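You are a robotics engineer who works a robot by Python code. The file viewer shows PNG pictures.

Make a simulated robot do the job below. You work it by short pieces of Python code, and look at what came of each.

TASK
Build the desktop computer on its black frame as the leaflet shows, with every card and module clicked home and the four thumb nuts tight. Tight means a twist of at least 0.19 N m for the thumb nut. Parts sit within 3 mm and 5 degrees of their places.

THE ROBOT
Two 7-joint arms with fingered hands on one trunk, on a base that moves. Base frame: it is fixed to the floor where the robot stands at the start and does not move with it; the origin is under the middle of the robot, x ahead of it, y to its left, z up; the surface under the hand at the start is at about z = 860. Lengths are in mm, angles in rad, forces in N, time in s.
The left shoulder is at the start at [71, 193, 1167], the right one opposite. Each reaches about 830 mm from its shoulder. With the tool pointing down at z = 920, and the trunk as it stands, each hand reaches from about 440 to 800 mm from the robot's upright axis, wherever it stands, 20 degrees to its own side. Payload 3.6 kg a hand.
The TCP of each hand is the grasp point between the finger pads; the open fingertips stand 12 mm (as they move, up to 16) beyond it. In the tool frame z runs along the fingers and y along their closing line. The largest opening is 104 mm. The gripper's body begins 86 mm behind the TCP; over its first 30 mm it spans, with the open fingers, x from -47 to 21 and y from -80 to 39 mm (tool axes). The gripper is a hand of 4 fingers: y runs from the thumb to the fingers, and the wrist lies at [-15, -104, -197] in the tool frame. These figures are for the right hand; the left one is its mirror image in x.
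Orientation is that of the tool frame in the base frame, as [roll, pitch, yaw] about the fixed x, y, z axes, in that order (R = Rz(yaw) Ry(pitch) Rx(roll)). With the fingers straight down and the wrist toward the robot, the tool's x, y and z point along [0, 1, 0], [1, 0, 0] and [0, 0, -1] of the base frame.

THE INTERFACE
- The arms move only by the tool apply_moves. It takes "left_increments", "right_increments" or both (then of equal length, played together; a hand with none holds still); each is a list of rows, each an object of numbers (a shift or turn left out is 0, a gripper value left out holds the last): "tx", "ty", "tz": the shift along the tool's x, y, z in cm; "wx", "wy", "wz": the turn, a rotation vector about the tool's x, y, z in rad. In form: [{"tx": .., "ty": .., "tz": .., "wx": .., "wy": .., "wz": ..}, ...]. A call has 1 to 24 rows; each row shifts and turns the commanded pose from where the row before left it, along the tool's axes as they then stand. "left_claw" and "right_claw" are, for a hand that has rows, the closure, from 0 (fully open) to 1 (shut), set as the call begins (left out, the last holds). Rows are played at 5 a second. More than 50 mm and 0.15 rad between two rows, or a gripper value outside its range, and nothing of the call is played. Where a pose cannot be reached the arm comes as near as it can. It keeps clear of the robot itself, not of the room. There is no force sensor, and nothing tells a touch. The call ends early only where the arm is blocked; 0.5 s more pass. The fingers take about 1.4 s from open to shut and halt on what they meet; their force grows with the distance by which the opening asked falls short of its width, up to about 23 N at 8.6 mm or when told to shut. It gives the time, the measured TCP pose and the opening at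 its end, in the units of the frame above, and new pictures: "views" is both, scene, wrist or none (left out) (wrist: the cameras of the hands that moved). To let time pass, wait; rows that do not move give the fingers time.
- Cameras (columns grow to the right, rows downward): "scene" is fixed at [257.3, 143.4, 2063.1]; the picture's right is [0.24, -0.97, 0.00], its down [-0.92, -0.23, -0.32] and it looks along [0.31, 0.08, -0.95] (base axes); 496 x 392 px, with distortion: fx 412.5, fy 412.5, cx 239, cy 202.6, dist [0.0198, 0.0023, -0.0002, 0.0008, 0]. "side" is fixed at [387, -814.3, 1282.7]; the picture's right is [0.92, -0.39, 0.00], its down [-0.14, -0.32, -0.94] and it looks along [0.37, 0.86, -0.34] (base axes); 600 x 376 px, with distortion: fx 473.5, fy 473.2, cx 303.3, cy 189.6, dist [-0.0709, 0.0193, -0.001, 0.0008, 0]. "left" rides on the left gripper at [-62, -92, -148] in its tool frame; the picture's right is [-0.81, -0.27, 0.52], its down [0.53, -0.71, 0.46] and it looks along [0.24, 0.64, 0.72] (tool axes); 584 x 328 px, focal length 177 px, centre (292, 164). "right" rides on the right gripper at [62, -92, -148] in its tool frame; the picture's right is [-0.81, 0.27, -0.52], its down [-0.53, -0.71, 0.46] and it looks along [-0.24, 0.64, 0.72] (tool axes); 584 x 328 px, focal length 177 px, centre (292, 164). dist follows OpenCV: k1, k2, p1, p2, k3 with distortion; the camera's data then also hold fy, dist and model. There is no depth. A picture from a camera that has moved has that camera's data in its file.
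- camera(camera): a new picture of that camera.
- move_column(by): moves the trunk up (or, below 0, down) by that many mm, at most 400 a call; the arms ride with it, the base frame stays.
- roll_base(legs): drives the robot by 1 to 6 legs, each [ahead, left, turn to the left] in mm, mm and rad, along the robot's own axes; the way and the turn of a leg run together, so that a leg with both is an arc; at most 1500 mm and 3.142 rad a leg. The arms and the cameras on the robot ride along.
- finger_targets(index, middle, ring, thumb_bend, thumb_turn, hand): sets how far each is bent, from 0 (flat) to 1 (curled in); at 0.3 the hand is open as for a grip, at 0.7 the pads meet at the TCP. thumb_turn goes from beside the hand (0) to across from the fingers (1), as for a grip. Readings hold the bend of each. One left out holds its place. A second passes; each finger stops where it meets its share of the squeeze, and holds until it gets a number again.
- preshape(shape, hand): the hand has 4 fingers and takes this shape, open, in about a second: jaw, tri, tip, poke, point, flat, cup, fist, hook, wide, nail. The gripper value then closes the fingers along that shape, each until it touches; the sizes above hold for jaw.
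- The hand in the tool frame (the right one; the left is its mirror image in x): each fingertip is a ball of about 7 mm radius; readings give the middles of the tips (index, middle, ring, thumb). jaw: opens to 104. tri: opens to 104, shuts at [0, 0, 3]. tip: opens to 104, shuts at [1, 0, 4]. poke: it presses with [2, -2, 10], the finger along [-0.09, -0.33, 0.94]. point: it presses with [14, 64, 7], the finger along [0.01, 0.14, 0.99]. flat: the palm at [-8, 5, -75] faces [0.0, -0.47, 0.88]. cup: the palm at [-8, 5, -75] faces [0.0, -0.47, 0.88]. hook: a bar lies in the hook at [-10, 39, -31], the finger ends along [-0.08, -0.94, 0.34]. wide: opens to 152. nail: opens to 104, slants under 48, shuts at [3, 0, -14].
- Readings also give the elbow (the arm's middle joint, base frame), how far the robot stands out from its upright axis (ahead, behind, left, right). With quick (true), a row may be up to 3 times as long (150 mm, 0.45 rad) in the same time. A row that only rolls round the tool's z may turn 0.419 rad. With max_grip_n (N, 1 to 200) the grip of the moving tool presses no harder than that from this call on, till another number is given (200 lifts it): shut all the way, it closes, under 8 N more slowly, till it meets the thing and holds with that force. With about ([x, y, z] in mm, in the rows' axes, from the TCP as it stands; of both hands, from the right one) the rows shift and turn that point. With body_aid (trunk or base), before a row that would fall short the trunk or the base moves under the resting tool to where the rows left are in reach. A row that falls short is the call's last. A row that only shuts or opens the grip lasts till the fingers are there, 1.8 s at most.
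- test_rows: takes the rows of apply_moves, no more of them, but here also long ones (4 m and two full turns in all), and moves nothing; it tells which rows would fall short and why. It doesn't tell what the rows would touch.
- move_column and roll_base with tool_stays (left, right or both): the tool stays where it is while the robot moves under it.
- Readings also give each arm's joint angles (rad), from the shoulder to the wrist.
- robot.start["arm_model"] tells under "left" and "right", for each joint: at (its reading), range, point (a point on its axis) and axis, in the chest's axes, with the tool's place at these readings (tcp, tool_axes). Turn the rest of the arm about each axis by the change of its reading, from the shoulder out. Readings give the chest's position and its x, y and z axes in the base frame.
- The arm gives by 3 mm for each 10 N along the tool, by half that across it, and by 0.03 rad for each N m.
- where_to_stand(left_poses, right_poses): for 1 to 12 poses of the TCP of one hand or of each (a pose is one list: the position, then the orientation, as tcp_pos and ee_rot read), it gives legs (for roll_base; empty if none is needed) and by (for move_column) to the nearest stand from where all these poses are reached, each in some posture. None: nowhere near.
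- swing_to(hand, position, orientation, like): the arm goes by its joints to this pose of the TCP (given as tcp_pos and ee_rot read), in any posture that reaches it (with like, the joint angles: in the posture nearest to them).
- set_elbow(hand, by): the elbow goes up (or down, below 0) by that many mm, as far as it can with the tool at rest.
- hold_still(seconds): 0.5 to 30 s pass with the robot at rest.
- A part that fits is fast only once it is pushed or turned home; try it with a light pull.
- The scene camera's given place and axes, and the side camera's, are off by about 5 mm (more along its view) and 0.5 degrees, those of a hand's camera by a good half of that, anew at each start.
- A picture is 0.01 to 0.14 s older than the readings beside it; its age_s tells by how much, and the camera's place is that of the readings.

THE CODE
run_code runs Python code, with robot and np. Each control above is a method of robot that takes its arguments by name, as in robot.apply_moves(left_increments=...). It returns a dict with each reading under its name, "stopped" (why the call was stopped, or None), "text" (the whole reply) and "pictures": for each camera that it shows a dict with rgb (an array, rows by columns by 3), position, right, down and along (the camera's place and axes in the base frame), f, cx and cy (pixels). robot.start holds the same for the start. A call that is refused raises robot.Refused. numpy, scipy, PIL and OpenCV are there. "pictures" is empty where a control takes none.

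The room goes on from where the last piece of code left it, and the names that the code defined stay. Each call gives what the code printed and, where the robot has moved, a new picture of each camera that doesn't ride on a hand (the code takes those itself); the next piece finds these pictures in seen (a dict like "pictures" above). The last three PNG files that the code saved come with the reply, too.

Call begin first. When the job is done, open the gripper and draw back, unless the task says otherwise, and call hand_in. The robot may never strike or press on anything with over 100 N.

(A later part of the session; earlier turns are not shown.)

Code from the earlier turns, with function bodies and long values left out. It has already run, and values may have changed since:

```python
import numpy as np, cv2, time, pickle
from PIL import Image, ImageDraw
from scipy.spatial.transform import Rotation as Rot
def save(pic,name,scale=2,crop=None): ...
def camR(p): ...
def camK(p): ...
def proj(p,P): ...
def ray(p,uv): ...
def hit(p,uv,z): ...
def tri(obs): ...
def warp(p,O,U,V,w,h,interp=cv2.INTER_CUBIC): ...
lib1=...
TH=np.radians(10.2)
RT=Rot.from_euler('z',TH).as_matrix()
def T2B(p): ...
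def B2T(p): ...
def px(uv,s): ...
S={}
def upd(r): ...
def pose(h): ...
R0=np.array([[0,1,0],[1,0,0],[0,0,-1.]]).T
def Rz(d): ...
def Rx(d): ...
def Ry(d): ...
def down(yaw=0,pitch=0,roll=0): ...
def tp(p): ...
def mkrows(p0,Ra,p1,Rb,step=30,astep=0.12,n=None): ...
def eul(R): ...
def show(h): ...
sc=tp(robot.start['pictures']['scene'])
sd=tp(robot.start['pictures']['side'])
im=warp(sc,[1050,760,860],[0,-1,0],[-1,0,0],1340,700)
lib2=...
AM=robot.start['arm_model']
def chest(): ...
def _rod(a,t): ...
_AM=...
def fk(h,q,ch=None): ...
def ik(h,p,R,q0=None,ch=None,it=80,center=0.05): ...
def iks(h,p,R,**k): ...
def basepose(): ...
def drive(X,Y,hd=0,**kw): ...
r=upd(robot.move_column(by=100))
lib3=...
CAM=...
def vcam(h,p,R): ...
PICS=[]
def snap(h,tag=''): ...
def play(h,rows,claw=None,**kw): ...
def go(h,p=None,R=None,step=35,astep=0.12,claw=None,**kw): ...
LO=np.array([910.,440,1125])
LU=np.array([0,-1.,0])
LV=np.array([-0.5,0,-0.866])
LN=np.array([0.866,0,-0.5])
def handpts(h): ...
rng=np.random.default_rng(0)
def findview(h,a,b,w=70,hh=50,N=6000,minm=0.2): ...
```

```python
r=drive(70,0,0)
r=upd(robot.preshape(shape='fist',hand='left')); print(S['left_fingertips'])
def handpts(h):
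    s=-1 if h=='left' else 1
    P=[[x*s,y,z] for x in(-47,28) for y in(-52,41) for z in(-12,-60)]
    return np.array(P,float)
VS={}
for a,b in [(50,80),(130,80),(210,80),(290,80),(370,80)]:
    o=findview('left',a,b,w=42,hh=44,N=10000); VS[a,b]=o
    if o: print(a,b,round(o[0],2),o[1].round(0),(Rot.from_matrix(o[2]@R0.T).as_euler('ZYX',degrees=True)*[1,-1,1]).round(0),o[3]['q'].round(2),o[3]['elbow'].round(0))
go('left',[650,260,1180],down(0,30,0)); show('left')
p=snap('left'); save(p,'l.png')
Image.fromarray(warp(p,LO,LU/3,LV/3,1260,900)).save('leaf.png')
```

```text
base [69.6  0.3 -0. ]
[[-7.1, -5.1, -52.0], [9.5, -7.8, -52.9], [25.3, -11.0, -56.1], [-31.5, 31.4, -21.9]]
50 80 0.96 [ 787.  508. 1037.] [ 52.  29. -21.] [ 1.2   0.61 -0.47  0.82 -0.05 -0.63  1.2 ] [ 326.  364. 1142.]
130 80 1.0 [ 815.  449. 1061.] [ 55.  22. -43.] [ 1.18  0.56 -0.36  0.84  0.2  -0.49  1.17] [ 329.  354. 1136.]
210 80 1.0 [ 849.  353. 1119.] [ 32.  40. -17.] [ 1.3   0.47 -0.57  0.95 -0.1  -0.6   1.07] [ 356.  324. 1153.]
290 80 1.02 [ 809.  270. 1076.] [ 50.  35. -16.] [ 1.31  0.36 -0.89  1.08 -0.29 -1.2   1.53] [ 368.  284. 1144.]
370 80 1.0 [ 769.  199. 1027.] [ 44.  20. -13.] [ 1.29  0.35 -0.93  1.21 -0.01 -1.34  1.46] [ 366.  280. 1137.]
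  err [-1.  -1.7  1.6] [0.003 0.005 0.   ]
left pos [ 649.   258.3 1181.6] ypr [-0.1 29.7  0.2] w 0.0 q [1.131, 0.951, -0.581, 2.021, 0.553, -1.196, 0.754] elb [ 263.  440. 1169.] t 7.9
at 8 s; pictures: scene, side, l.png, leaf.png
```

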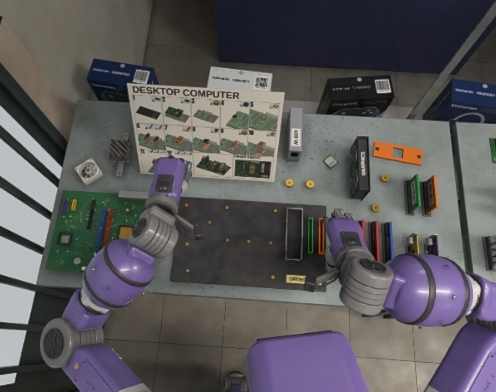

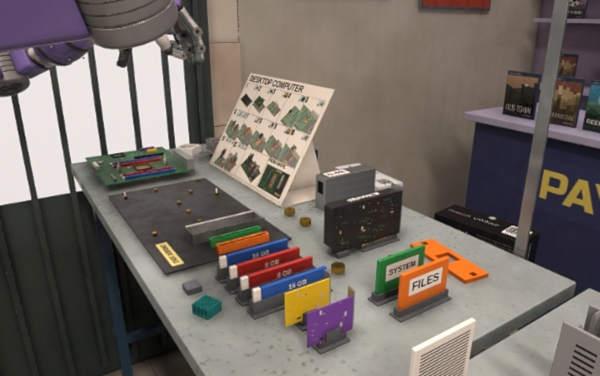

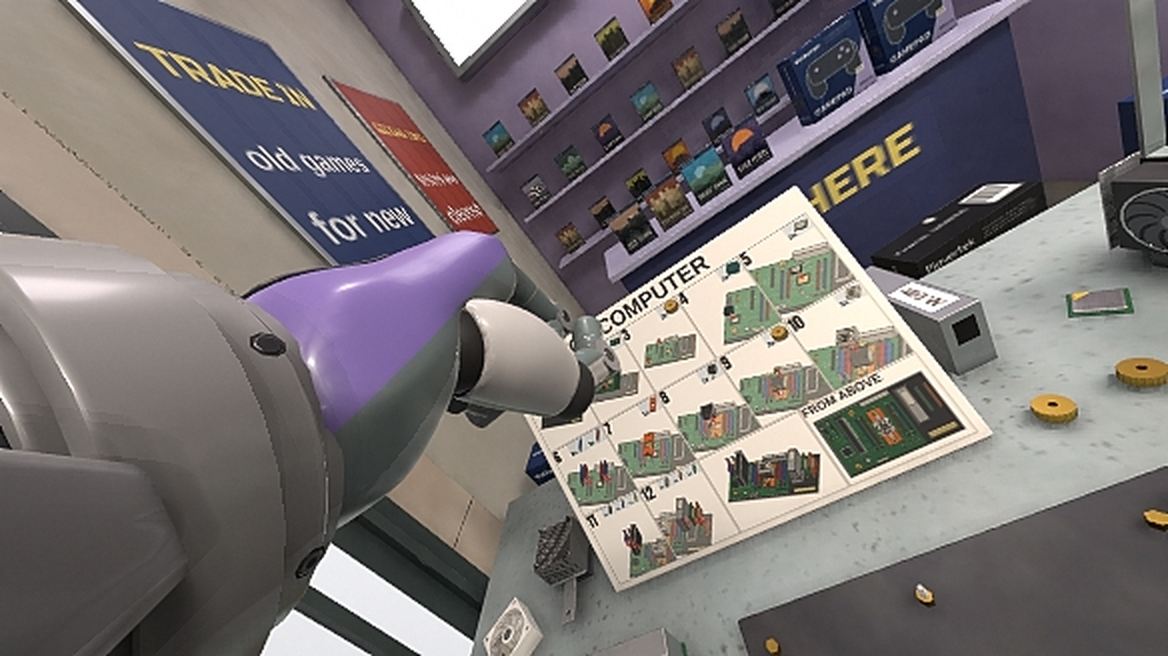

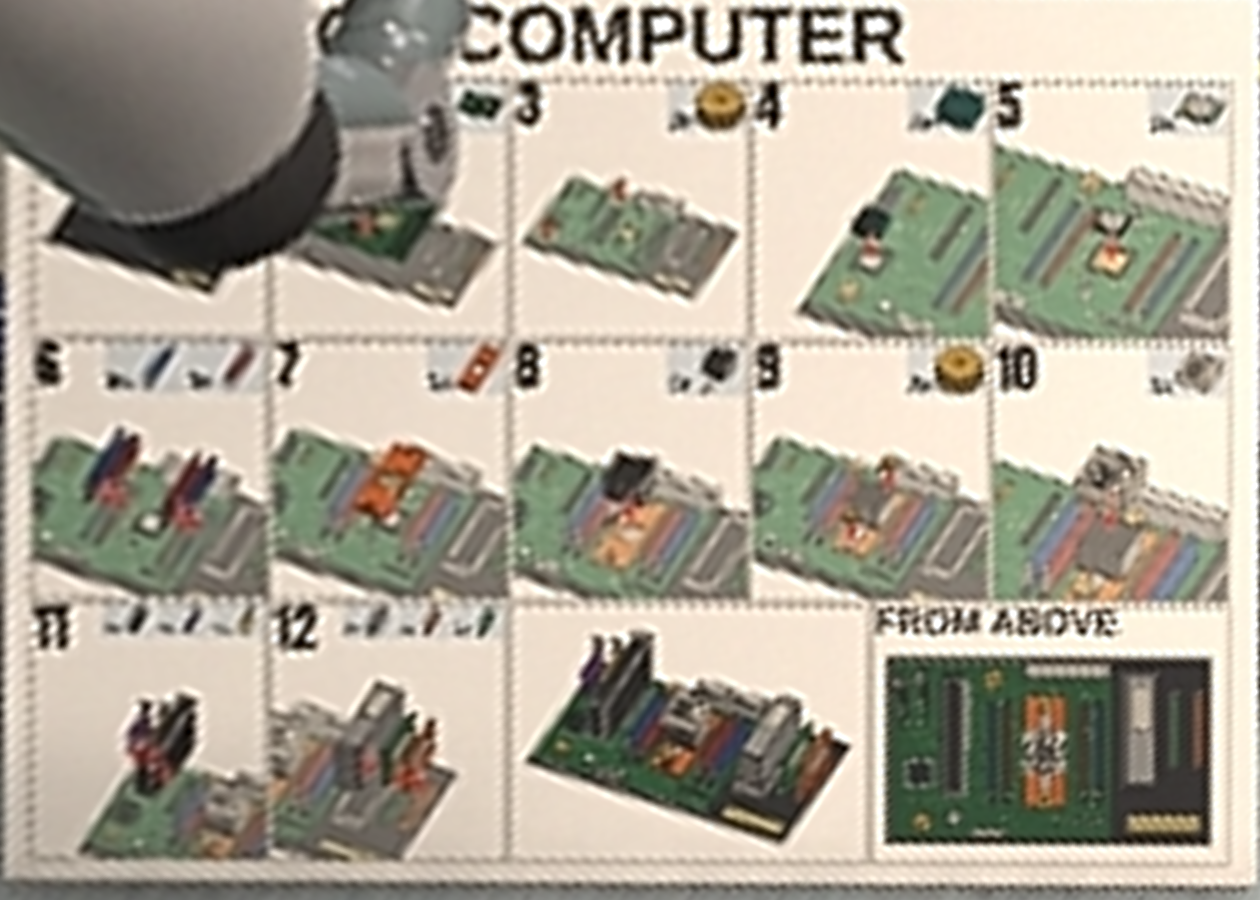

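```python
Rv=down(35,38,-20)
o=VS[210,80]; Rv=o[2]; pv=o[1]
LP={}
order=[(370,70),(290,70),(210,70),(130,70),(50,70),(50,157),(130,157),(210,157),(290,157),(370,157),(350,243),(230,243),(130,243),(50,243)]
for a,b in order:
    print(a,b,iks('left',pv+(a-210)*LU+(b-80)*LV,Rv))
go('left',pv+160*LU-10*LV-60*LN,Rv)
for a,b in order:
    r=go('left',pv+(a-210)*LU+(b-80)*LV,Rv)
    if r['stopped']: break
    LP[a,b]=snap('left','leaf')
go('left',pose('left')[0]-100*LN+[0,-100,50])
def cell(p,a,b,w=48,s=5): return warp(p,LO+(a-w)*LU+(b-48)*LV,LU/s,LV/s,2*w*s,96*s)
Image.fromarray(np.vstack([np.hstack([cell(LP[k],*k) for k in ks]) for ks in ([(50,70),(130,70),(210,70)],[(290,70),(370,70),(50,157)])])).save('a.png')
Image.fromarray(np.vstack([np.hstack([cell(LP[k],*k) for k in ks]) for ks in ([(130,157),(210,157),(290,157)],[(370,157),(50,243),(130,243)])])).save('b.png')
Image.fromarray(np.hstack([cell(LP[k],*k,w=64,s=6) for k in [(230,243),(350,243)]])).save('c.png')
```

```text
370 70 ep 0.0 er 0.000 marg 0.63 q [ 1.33  0.22 -0.69  1.   -0.34 -0.87  1.27] elb [ 380.  248. 1149.] wr [ 647.  149. 1201.]
290 70 ep 0.0 er 0.000 marg 0.75 q [ 1.31  0.35 -0.6   1.01 -0.23 -0.75  1.16] elb [ 369.  288. 1148.] wr [ 647.  229. 1201.]
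210 70 ep 0.0 er 0.000 marg 0.85 q [ 1.32  0.45 -0.54  0.91 -0.09 -0.6   1.02] elb [ 361.  318. 1157.] wr [ 647.  309. 1201.]
130 70 ep 0.0 er 0.000 marg 0.64 q [ 1.4   0.52 -0.53  0.67  0.14 -0.39  0.8 ] elb [ 363.  337. 1184.] wr [ 647.  388. 1201.]
50 70 ep 12.4 er 0.020 marg 0.16 q [ 1.64  0.54 -1.07  0.2   1.4  -0.1  -0.02] elb [ 378.  334. 1237.] wr [ 636.  459. 1200.]
50 157 ep 0.0 er 0.000 marg 0.52 q [ 1.31  0.66 -0.67  0.56  0.44 -0.13  0.7 ] elb [ 334.  372. 1168.] wr [ 604.  468. 1126.]
130 157 ep 0.0 er 0.000 marg 0.91 q [ 1.11  0.58 -0.43  0.95 -0.05 -0.41  1.01] elb [ 316.  358. 1120.] wr [ 604.  388. 1126.]
210 157 ep 0.0 er 0.000 marg 0.91 q [ 1.06  0.51 -0.48  1.13 -0.24 -0.6   1.17] elb [ 316.  335. 1101.] wr [ 604.  309. 1126.]
290 157 ep 0.0 er 0.000 marg 0.81 q [ 1.07  0.41 -0.57  1.21 -0.36 -0.76  1.28] elb [ 326.  305. 1092.] wr [ 604.  229. 1126.]
370 157 ep 0.0 er 0.000 marg 0.68 q [ 1.1   0.28 -0.67  1.2  -0.47 -0.89  1.37] elb [ 341.  266. 1091.] wr [ 604.  149. 1126.]
350 243 ep 0.0 er 0.000 marg 0.73 q [ 0.89  0.33 -0.62  1.29 -0.62 -0.83  1.48] elb [ 294.  281. 1048.] wr [ 561.  169. 1052.]
230 243 ep 0.0 er 0.000 marg 0.89 q [ 0.84  0.48 -0.44  1.24 -0.47 -0.59  1.36] elb [ 274.  330. 1056.] wr [ 561.  289. 1052.]
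130 243 ep 0.0 er 0.000 marg 0.97 q [ 0.87  0.57 -0.32  1.05 -0.29 -0.34  1.19] elb [ 274.  358. 1074.] wr [ 561.  389. 1052.]
50 243 ep 0.0 er 0.000 marg 0.69 q [ 1.02  0.65 -0.39  0.73  0.02 -0.09  0.97] elb [ 292.  377. 1110.] wr [ 561.  468. 1052.]
  err [-1.8 -1.2 -2.1] [-0.    -0.004 -0.005]
  err [ -1.7 -25.2   1.3] [-0.001  0.002  0.002]
  err [-0.4  1.   2.3] [-0.    -0.004  0.004]
  err [-0.   1.7 -4.7] [ 0.001  0.004 -0.001]
  err [ 2.2 -1.8  2.9] [ 0.003 -0.006  0.001]
  err [-2.5 -0.4  0.3] [0.002 0.002 0.003]
  err [ 0.1  0.7 -2.4] [-0.004 -0.004 -0.002]
  err [ 2.3 -1.7  0.8] [-0.004  0.005 -0.003]
at 26 s; pictures: scene, side, a.png, b.png, c.png
```

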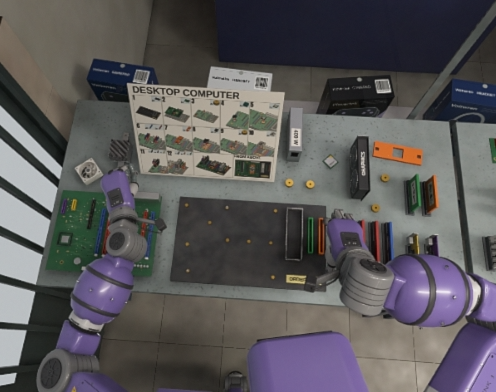

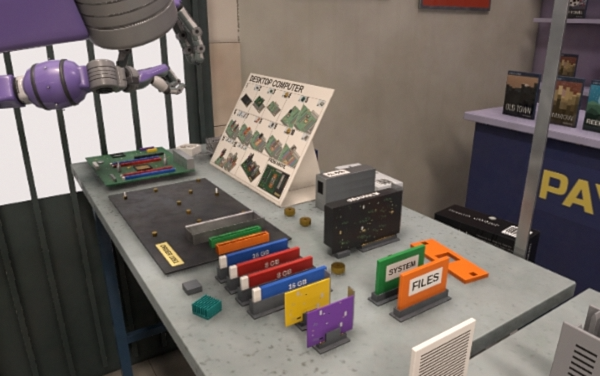

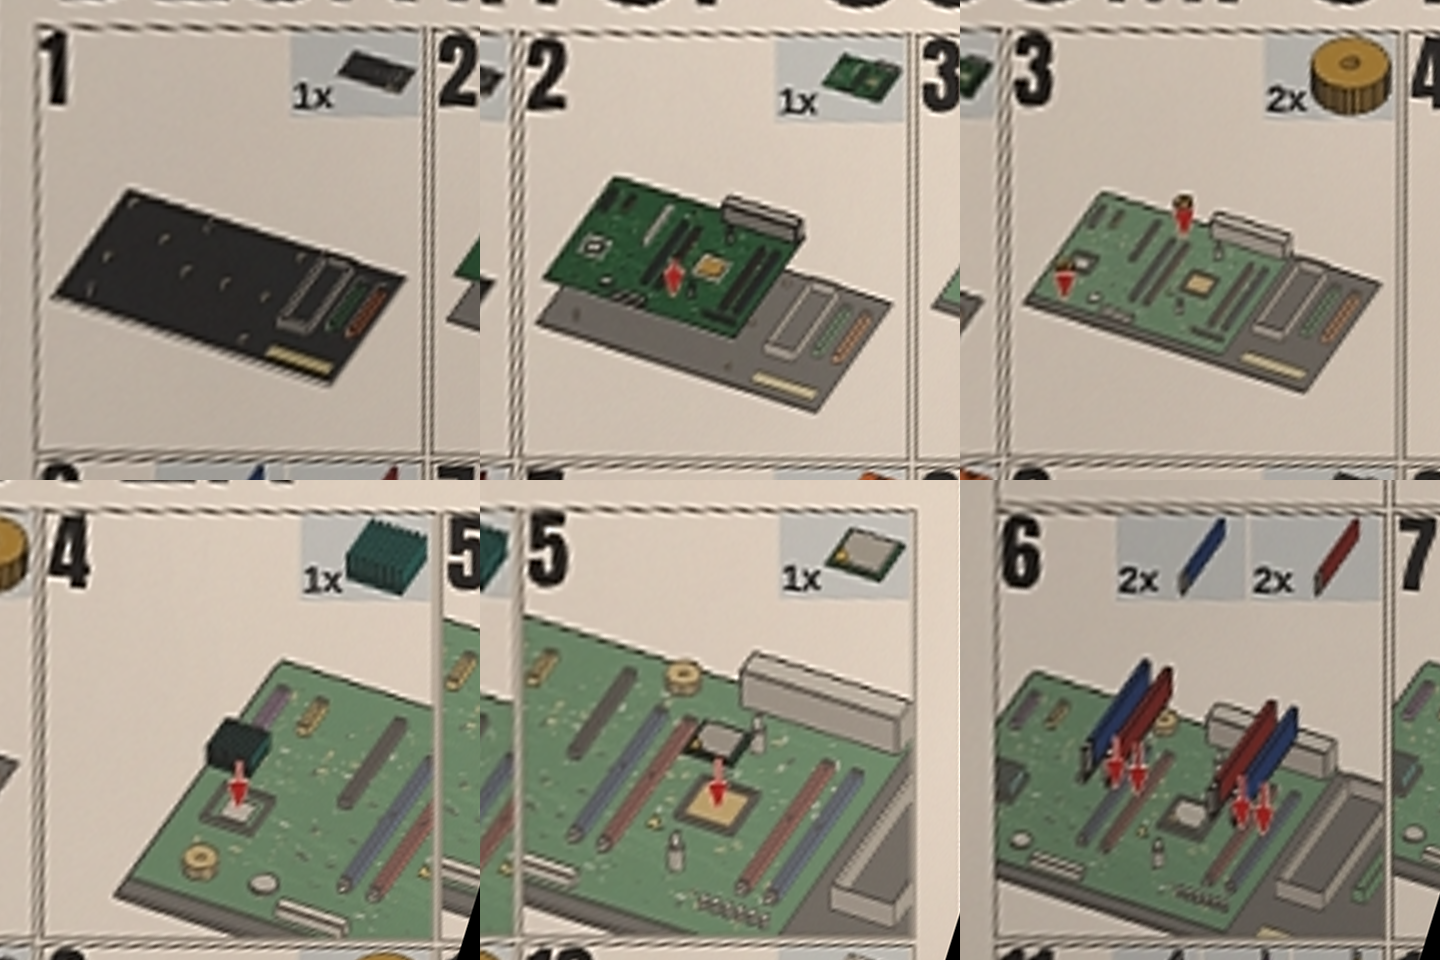

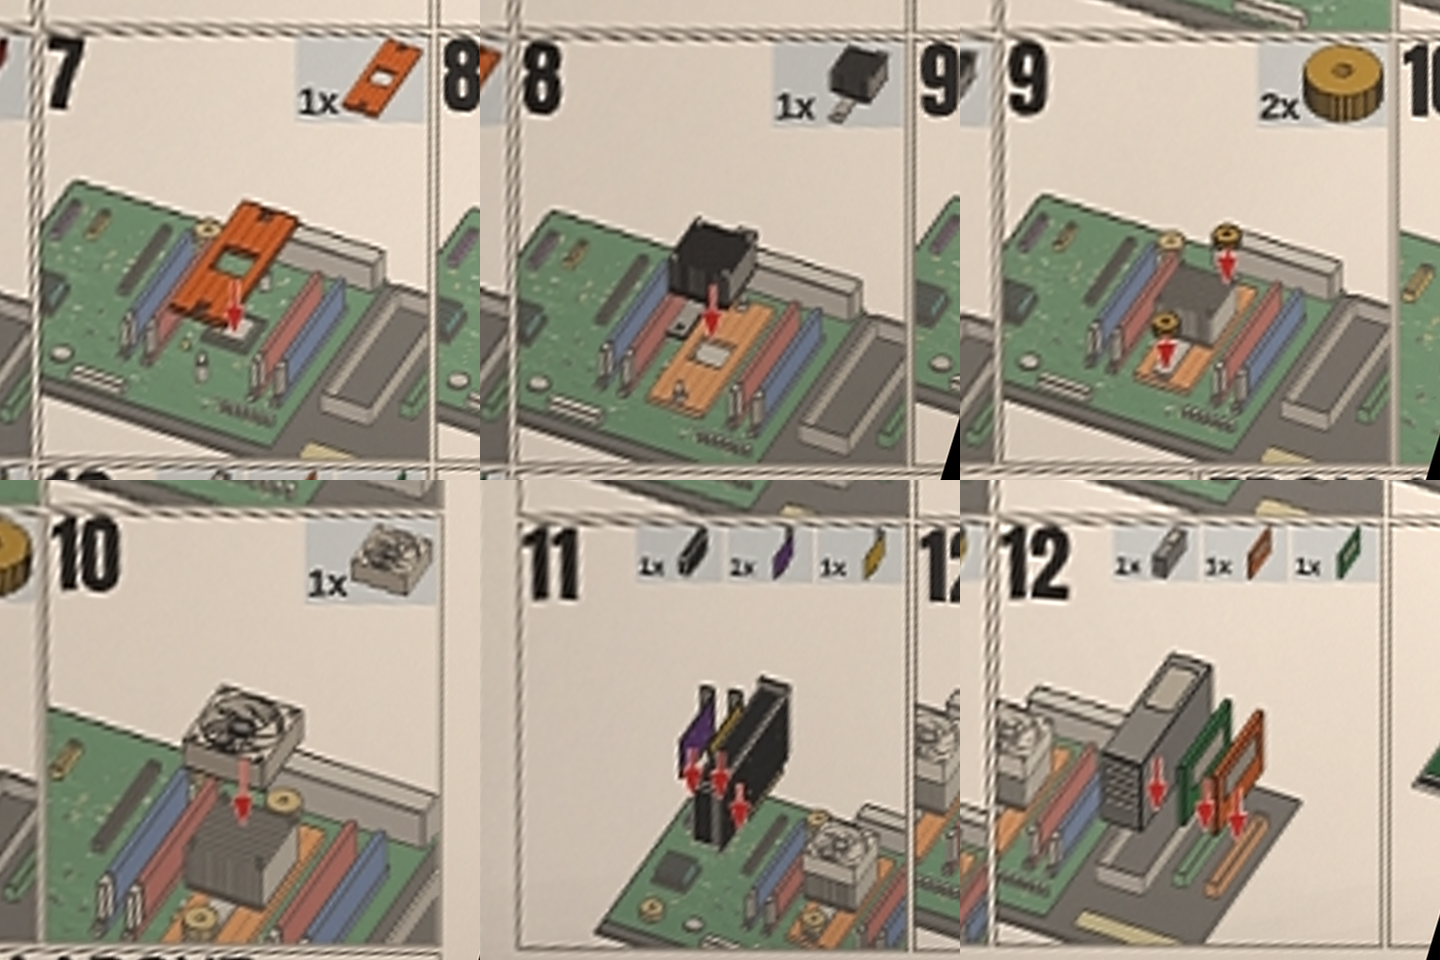

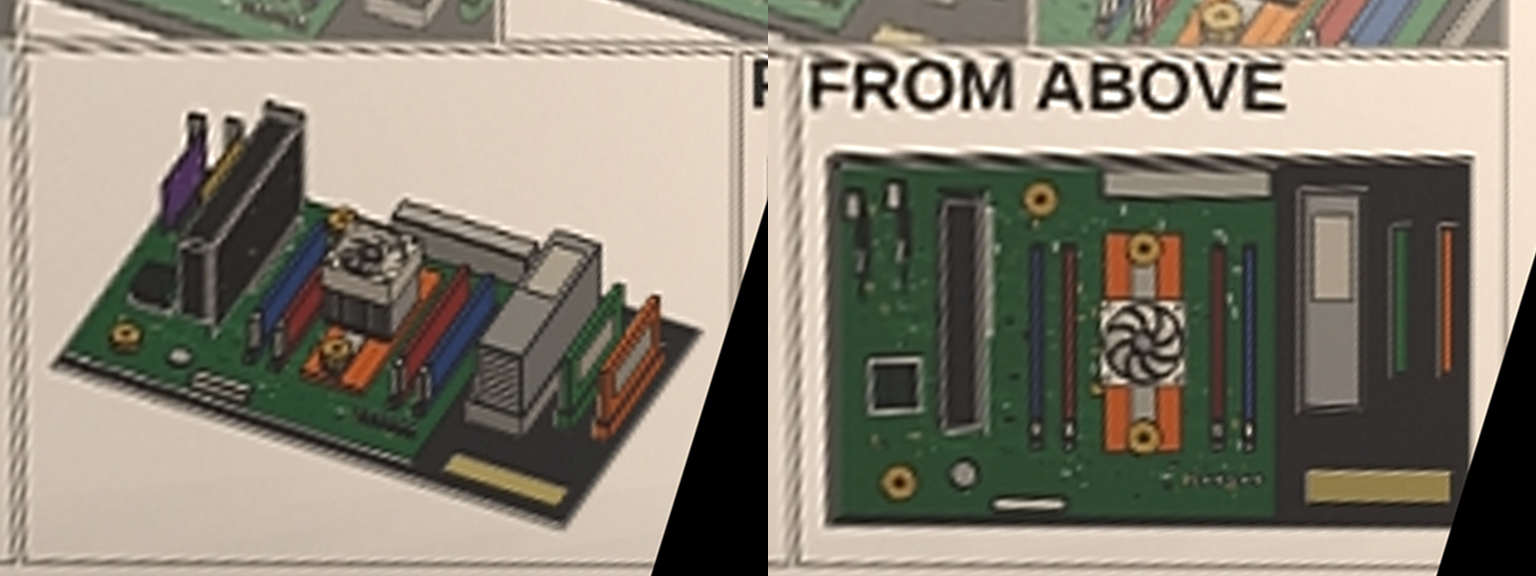

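```python
go('left',[620,450,1120],down(30,15,0)); show('left')
sv=[([560,620,1020],down(45,0,0)),([660,620,1020],down(45,0,0)),([640,520,990],down(30,0,-10)),([540,500,990],down(20,0,0)),([540,400,990],down(0,0,0)),([660,380,990],down(0,0,0)),([660,250,990],down(-20,0,0)),([560,250,990],down(10,0,0))]
for p,R in sv: print(iks('left',p,R))
```

```text
err [ 0.3  1.7 -2. ] [ 0.     0.002 -0.005]
left pos [ 620.3  451.7 1118. ] ypr [29.7 14.9  0.1] w 0.0 q [1.049, 1.148, -0.531, 1.766, 0.614, -1.33, 0.895] elb [ 222.  471. 1195.] t 28.0
ep 0.0 er 0.000 marg 0.84 q [ 0.93  1.2  -0.45  1.22  0.83 -1.16  0.67] elb [ 198.  480. 1193.] wr [ 476.  557. 1217.]
ep 0.2 er 0.001 marg 0.33 q [ 1.54  0.76 -0.62  0.36  0.61 -0.98  0.33] elb [ 335.  396. 1228.] wr [ 575.  556. 1217.]
ep 0.0 er 0.000 marg 1.00 q [ 1.05  1.02 -0.55  1.13  0.96 -1.01  0.5 ] elb [ 242.  451. 1168.] wr [ 525.  510. 1182.]
ep 0.0 er 0.000 marg 0.86 q [ 0.66  1.39 -0.52  1.65  1.01 -0.92  0.66] elb [ 150.  498. 1222.] wr [ 437.  478. 1187.]
ep 0.0 er 0.000 marg 0.68 q [ 0.7   1.35 -0.56  1.83  1.06 -0.92  0.48] elb [ 158.  494. 1210.] wr [ 436.  415. 1187.]
ep 0.0 er 0.000 marg 0.92 q [ 1.12  0.91 -0.69  1.35  0.96 -1.09  0.23] elb [ 270.  429. 1158.] wr [ 556.  395. 1187.]
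ep 0.0 er 0.000 marg 0.88 q [ 1.17  0.78 -0.78  1.46  1.01 -1.12  0.1 ] elb [ 298.  398. 1145.] wr [ 567.  300. 1187.]
ep 0.0 er 0.000 marg 0.49 q [ 0.92  0.93 -0.71  2.02  0.6  -1.44  0.95] elb [ 240.  432. 1129.] wr [ 455.  247. 1187.]
at 28 s; pictures: scene, side
```

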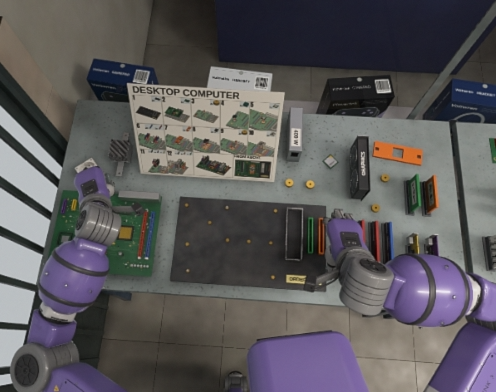

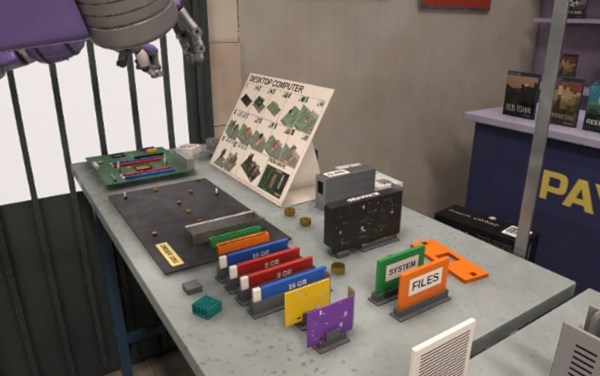

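```python
for uv in [(460,0),(432,190),(309,880),(276,1176)]: print(hit(sc,px(uv,3),0).round(0))
lib4 = r'''
CMD={}
def sync(h): CMD[h]=pose(h)
def go(h,p=None,R=None,step=35,astep=0.12,claw=None,fix=0,quiet=False,**kw):
    p0,Ra=CMD[h]; p=p0 if p is None else np.array(p,float); R=Ra if R is None else R
    r=play(h,mkrows(p0,Ra,p,R,step,astep),claw,**kw)
    p1,Rb=pose(h); e=p1-p; er=Rot.from_matrix(Rb@R.T).as_rotvec()
    CMD[h]=(p,R)
    if r['stopped'] or 'short' in r['text']: print(r['text'][:400]); sync(h)
    if not quiet and (np.linalg.norm(e)>2.5 or np.linalg.norm(er)>0.02): print('  err',e.round(1),er.round(3))
    return r
def rel(h,d,**k): return go(h,CMD[h][0]+np.array(d,float),**k)
def err(h):
    p1,Rb=pose(h); return np.r_[p1-CMD[h][0],Rot.from_matrix(Rb@CMD[h][1].T).as_rotvec()*1000].round(1)
def top(p,X0,X1,Y0,Y1,z,s=3,grid=20,interp=cv2.INTER_CUBIC):
    im=warp(p,[X1,Y1,z],[0,-1/s,0],[-1/s,0,0],int((Y1-Y0)*s),int((X1-X0)*s),interp)
    im=Image.fromarray(im); d=ImageDraw.Draw(im)
    if grid:
        for X in range(int(np.ceil(X0/grid))*grid,int(X1)+1,grid):
            v=(X1-X)*s; d.line([0,v,8,v],fill='cyan'); d.text((10,v-5),str(X),fill='cyan')
            for Y in range(int(np.ceil(Y0/grid))*grid,int(Y1)+1,grid):
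                u=(Y1-Y)*s; d.point([(u,v),(u+1,v),(u-1,v),(u,v+1),(u,v-1)],fill='cyan')
        for Y in range(int(np.ceil(Y0/grid))*grid,int(Y1)+1,grid):
            u=(Y1-Y)*s; d.line([u,0,u,8],fill='cyan'); d.text((u-8,10),str(Y),fill='cyan')
    return im
def tile(ims,name,cols=2):
    ims=[Image.fromarray(i) if isinstance(i,np.ndarray) else i for i in ims]
    w=max(i.width for i in ims);h=max(i.height for i in ims);rows=(len(ims)+cols-1)//cols
    o=Image.new('RGB',(w*min(cols,len(ims)),h*rows))
    for k,i in enumerate(ims): o.paste(i,((k%cols)*w,(k//cols)*h))
    o.save(name)
def big(p,s=2,crop=None):
    im=Image.fromarray(p['rgb'])
    if crop: im=im.crop(crop)
    return im.resize((int(im.width*s),int(im.height*s)),Image.LANCZOS)
'''
open('lib4.py','w').write(lib4); exec(lib4)
sync('left');sync('right')
sv=[([560,590,1020],down(45,0,0)),([640,590,1020],down(45,0,0)),([640,520,990],down(30,0,-10)),([540,500,990],down(20,0,0)),([540,400,990],down(0,0,0)),([660,380,990],down(0,0,0)),([660,250,990],down(-20,0,0)),([560,250,990],down(10,0,0))]
SL=[]
for p,R in sv:
    r=go('left',p,R)
    if r['stopped']: break
    SL.append(snap('left','survey')); print(err('left'))
tile([big(p,1.5) for p in SL[:4]],'a.png'); tile([big(p,1.5) for p in SL[4:]],'b.png')
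top(SL[0],430,720,340,690,876,s=4).save('c.png')
```

```text
[2295.  775.    0.]
[1820.  768.    0.]
[470. 779.   0.]
[ 31. 751.   0.]
  err [-0.6  3.1 -0.2] [-0.     0.    -0.002]
[-0.6  3.1 -0.2 -0.4  0.4 -2.2]
  err [-2.1 -1.1  2.9] [ 0.001  0.002 -0.002]
[-2.1 -1.1  2.9  1.   1.8 -2.2]
  err [-0.1 -0.9  2.6] [ 0.001 -0.    -0.   ]
[-0.1 -0.9  2.6  0.8 -0.2 -0.3]
  err [ 2.8 -0.5  2.4] [ 0.001 -0.001  0.004]
[ 2.8 -0.5  2.4  1.5 -1.2  4.1]
  err [ 5.1 -0.8  1.9] [ 0.009 -0.003  0.002]
[ 5.1 -0.8  1.9  9.  -2.6  2.2]
  err [0.7 2.1 2. ] [0.002 0.002 0.001]
[0.7 2.1 2.  2.  1.6 1.2]
  err [ 3.4 -0.   3. ] [ 0.003 -0.003 -0.001]
[ 3.4 -0.   3.   3.2 -2.9 -0.8]
  err [2.8 4.1 1.7] [-0.002 -0.003  0.002]
[ 2.8  4.1  1.7 -1.5 -2.9  1.6]
at 38 s; pictures: scene, side, a.png, b.png, c.png
```

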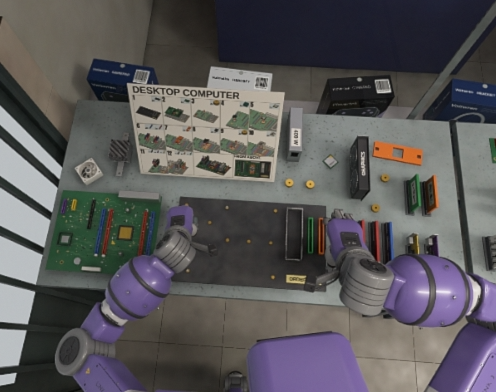

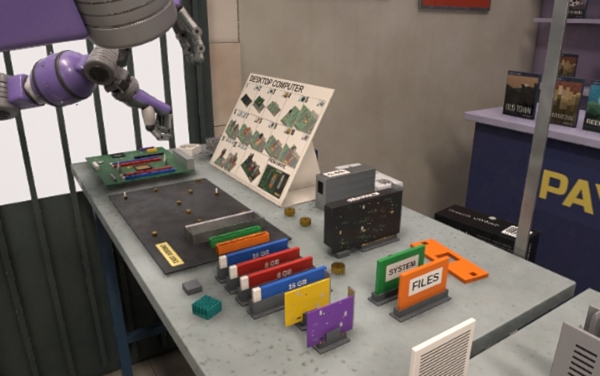

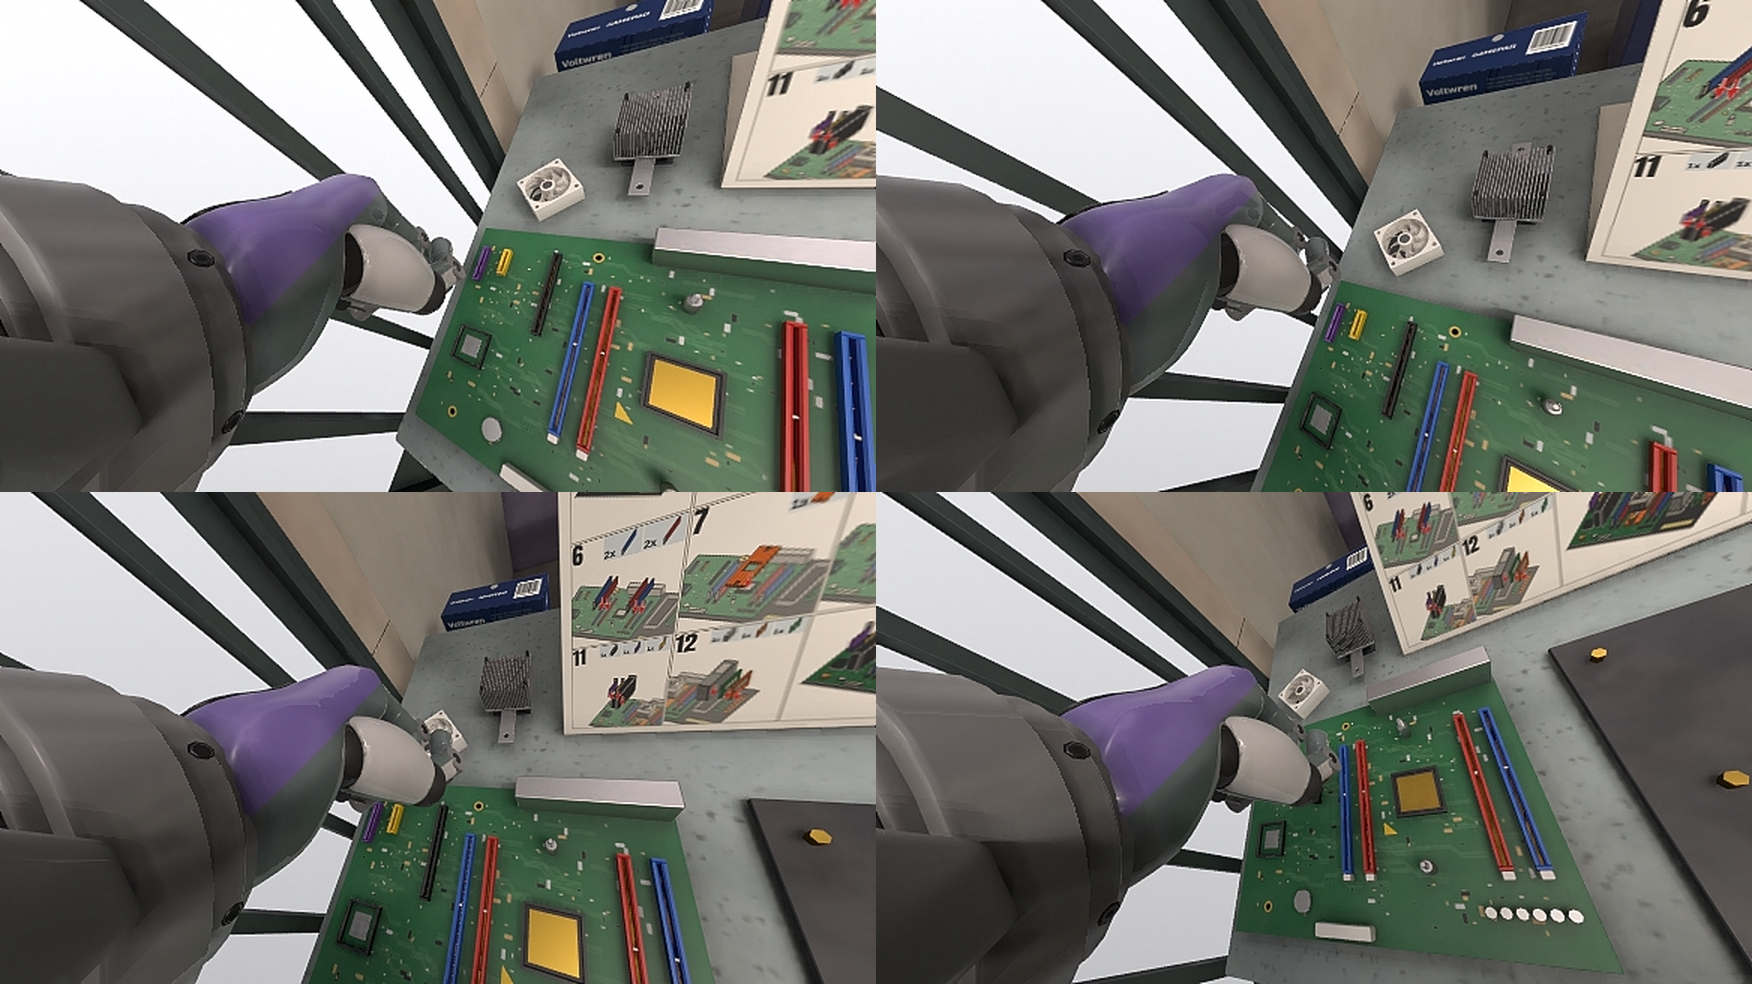

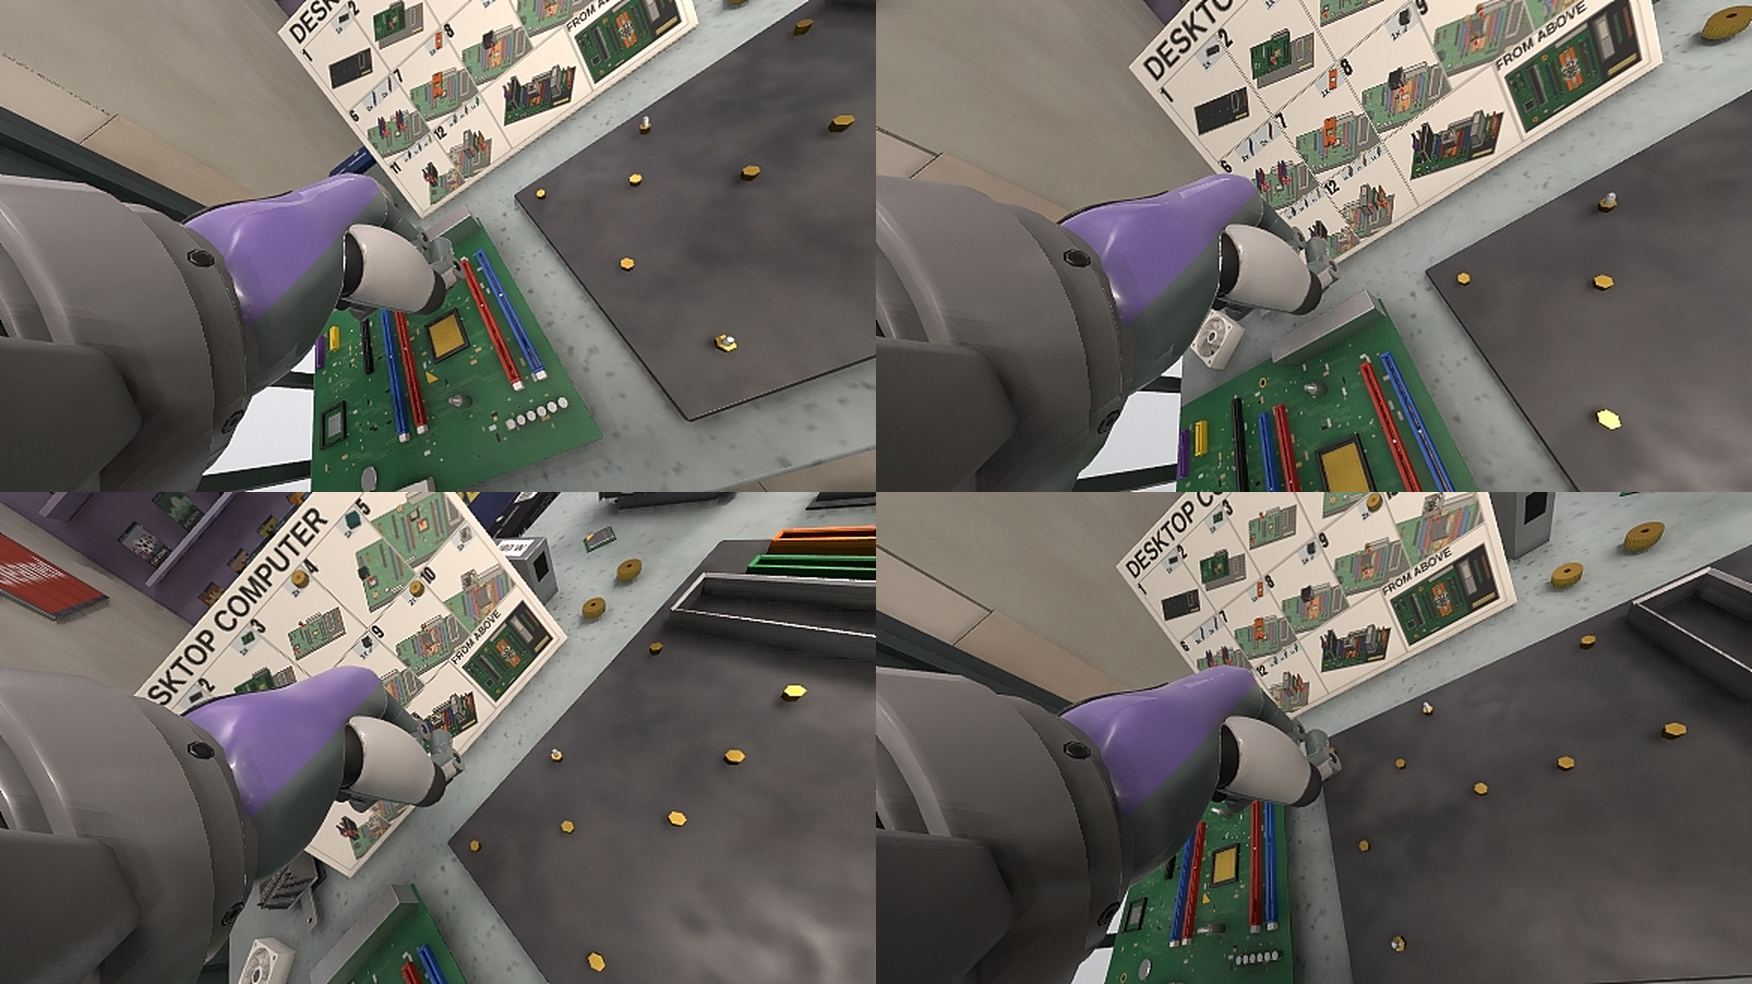

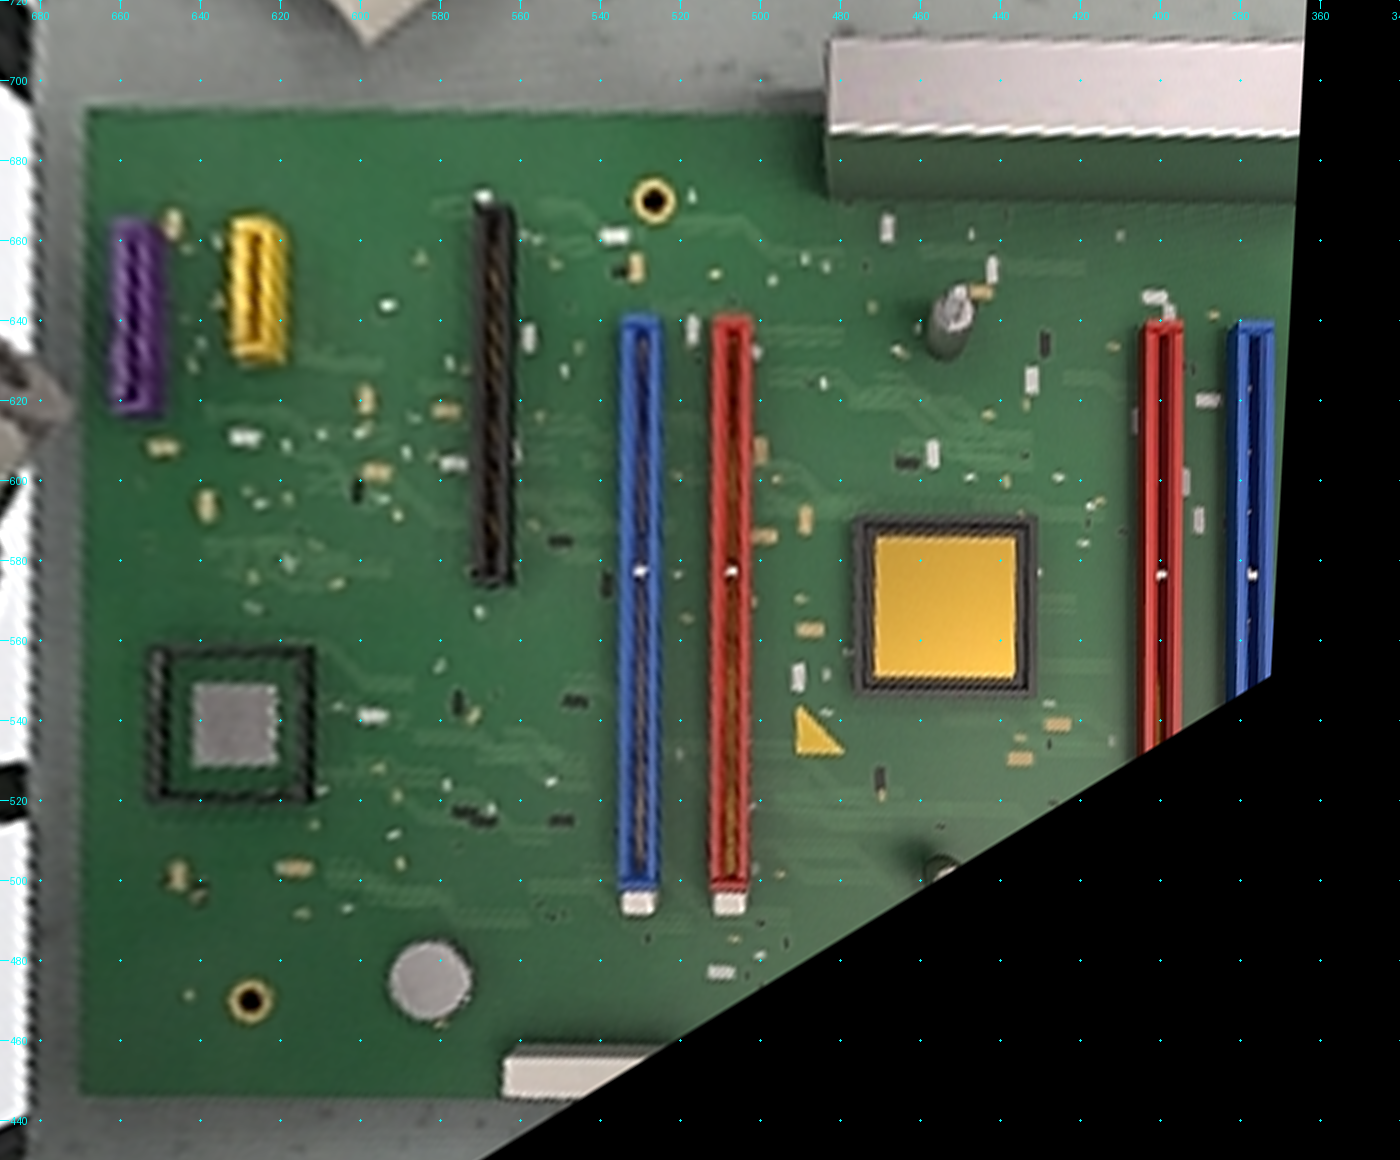

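```python
go('left',[540,380,1080],down(10,0,0))
upd(robot.preshape(shape='fist',hand='right'))
sv=[([560,-60,1030],down(0,0,0)),([680,-80,1030],down(-10,0,0)),([790,-150,1040],down(-30,10,0)),([790,-300,1040],down(-30,10,0)),([740,-450,1040],down(-40,10,0)),([620,-500,1030],down(-45,0,0)),([560,-380,1000],down(-30,0,0)),([540,-270,990],down(-20,0,10)),([660,-250,1020],down(10,0,0))]
for p,R in sv: print(iks('right',p,R))
SR=[]
for p,R in sv:
    r=go('right',p,R,quiet=True)
    if r['stopped']: break
    SR.append(snap('right','survey')); print(err('right'))
tile([big(p,1.5) for p in SR[:4]],'a.png'); tile([big(p,1.5) for p in SR[4:8]],'b.png')
```

```text
ep 0.0 er 0.000 marg 0.49 q [ 1.63  0.63 -1.5   1.99 -2.37  1.46 -1.76] elb [ 365. -350. 1225.] wr [ 456.  -75. 1227.]
ep 0.0 er 0.000 marg 0.52 q [ 1.65  0.45 -1.45  1.44 -2.34  1.34 -1.92] elb [ 390. -300. 1227.] wr [ 575.  -77. 1227.]
ep 0.0 er 0.000 marg 0.45 q [ 1.73  0.23 -1.58  0.81 -2.41  1.18 -1.82] elb [ 410. -230. 1245.] wr [ 664.  -94. 1216.]
ep 0.0 er 0.000 marg 0.45 q [ 1.68  0.51 -1.45  0.87 -2.41  1.04 -2.05] elb [ 384. -317. 1236.] wr [ 664. -244. 1216.]
ep 0.0 er 0.000 marg 0.45 q [ 1.63  0.79 -1.38  0.96 -2.41  1.04 -2.07] elb [ 337. -391. 1234.] wr [ 625. -373. 1216.]
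ep 0.0 er 0.000 marg 0.62 q [ 1.55  1.16 -1.33  1.36 -2.24  1.19 -2.04] elb [ 248. -464. 1243.] wr [ 536. -437. 1227.]
ep 0.0 er 0.000 marg 0.51 q [ 1.47  1.28 -1.39  1.89 -2.35  1.2  -1.85] elb [ 212. -480. 1240.] wr [ 462. -341. 1197.]
ep 0.0 er 0.000 marg 0.41 q [ 1.4   1.25 -1.4   2.1  -2.42  1.1  -1.69] elb [ 217. -476. 1229.] wr [ 425. -280. 1182.]
ep 0.0 er 0.000 marg 0.44 q [ 1.74  0.93 -1.62  1.54 -1.96  0.87 -2.56] elb [ 309. -422. 1256.] wr [ 560. -283. 1217.]
[ 1.3 -2.2  0.1 -2.   1.6  1.2]
[ 2.6 -1.3  0.7 -3.1 -0.1  0.7]
[ 1.4 -0.7  0.6  1.3  6.1 -4.2]
[ 0.5  0.4 -0.2 -0.3  3.5 -2.2]
[-1.1  0.6  0.6 -0.9  2.  -2.7]
[ 0.2 -0.2  3.1  4.   1.1 -7.4]
[-2.5 -0.8  2.  -4.4 -1.6 -3.2]
[ 1.4 -1.   0.8 -6.3  1.7 -3.9]
[ 1.   0.3  2.1  2.2  5.  -2.3]
at 53 s; pictures: scene, side, a.png, b.png
```

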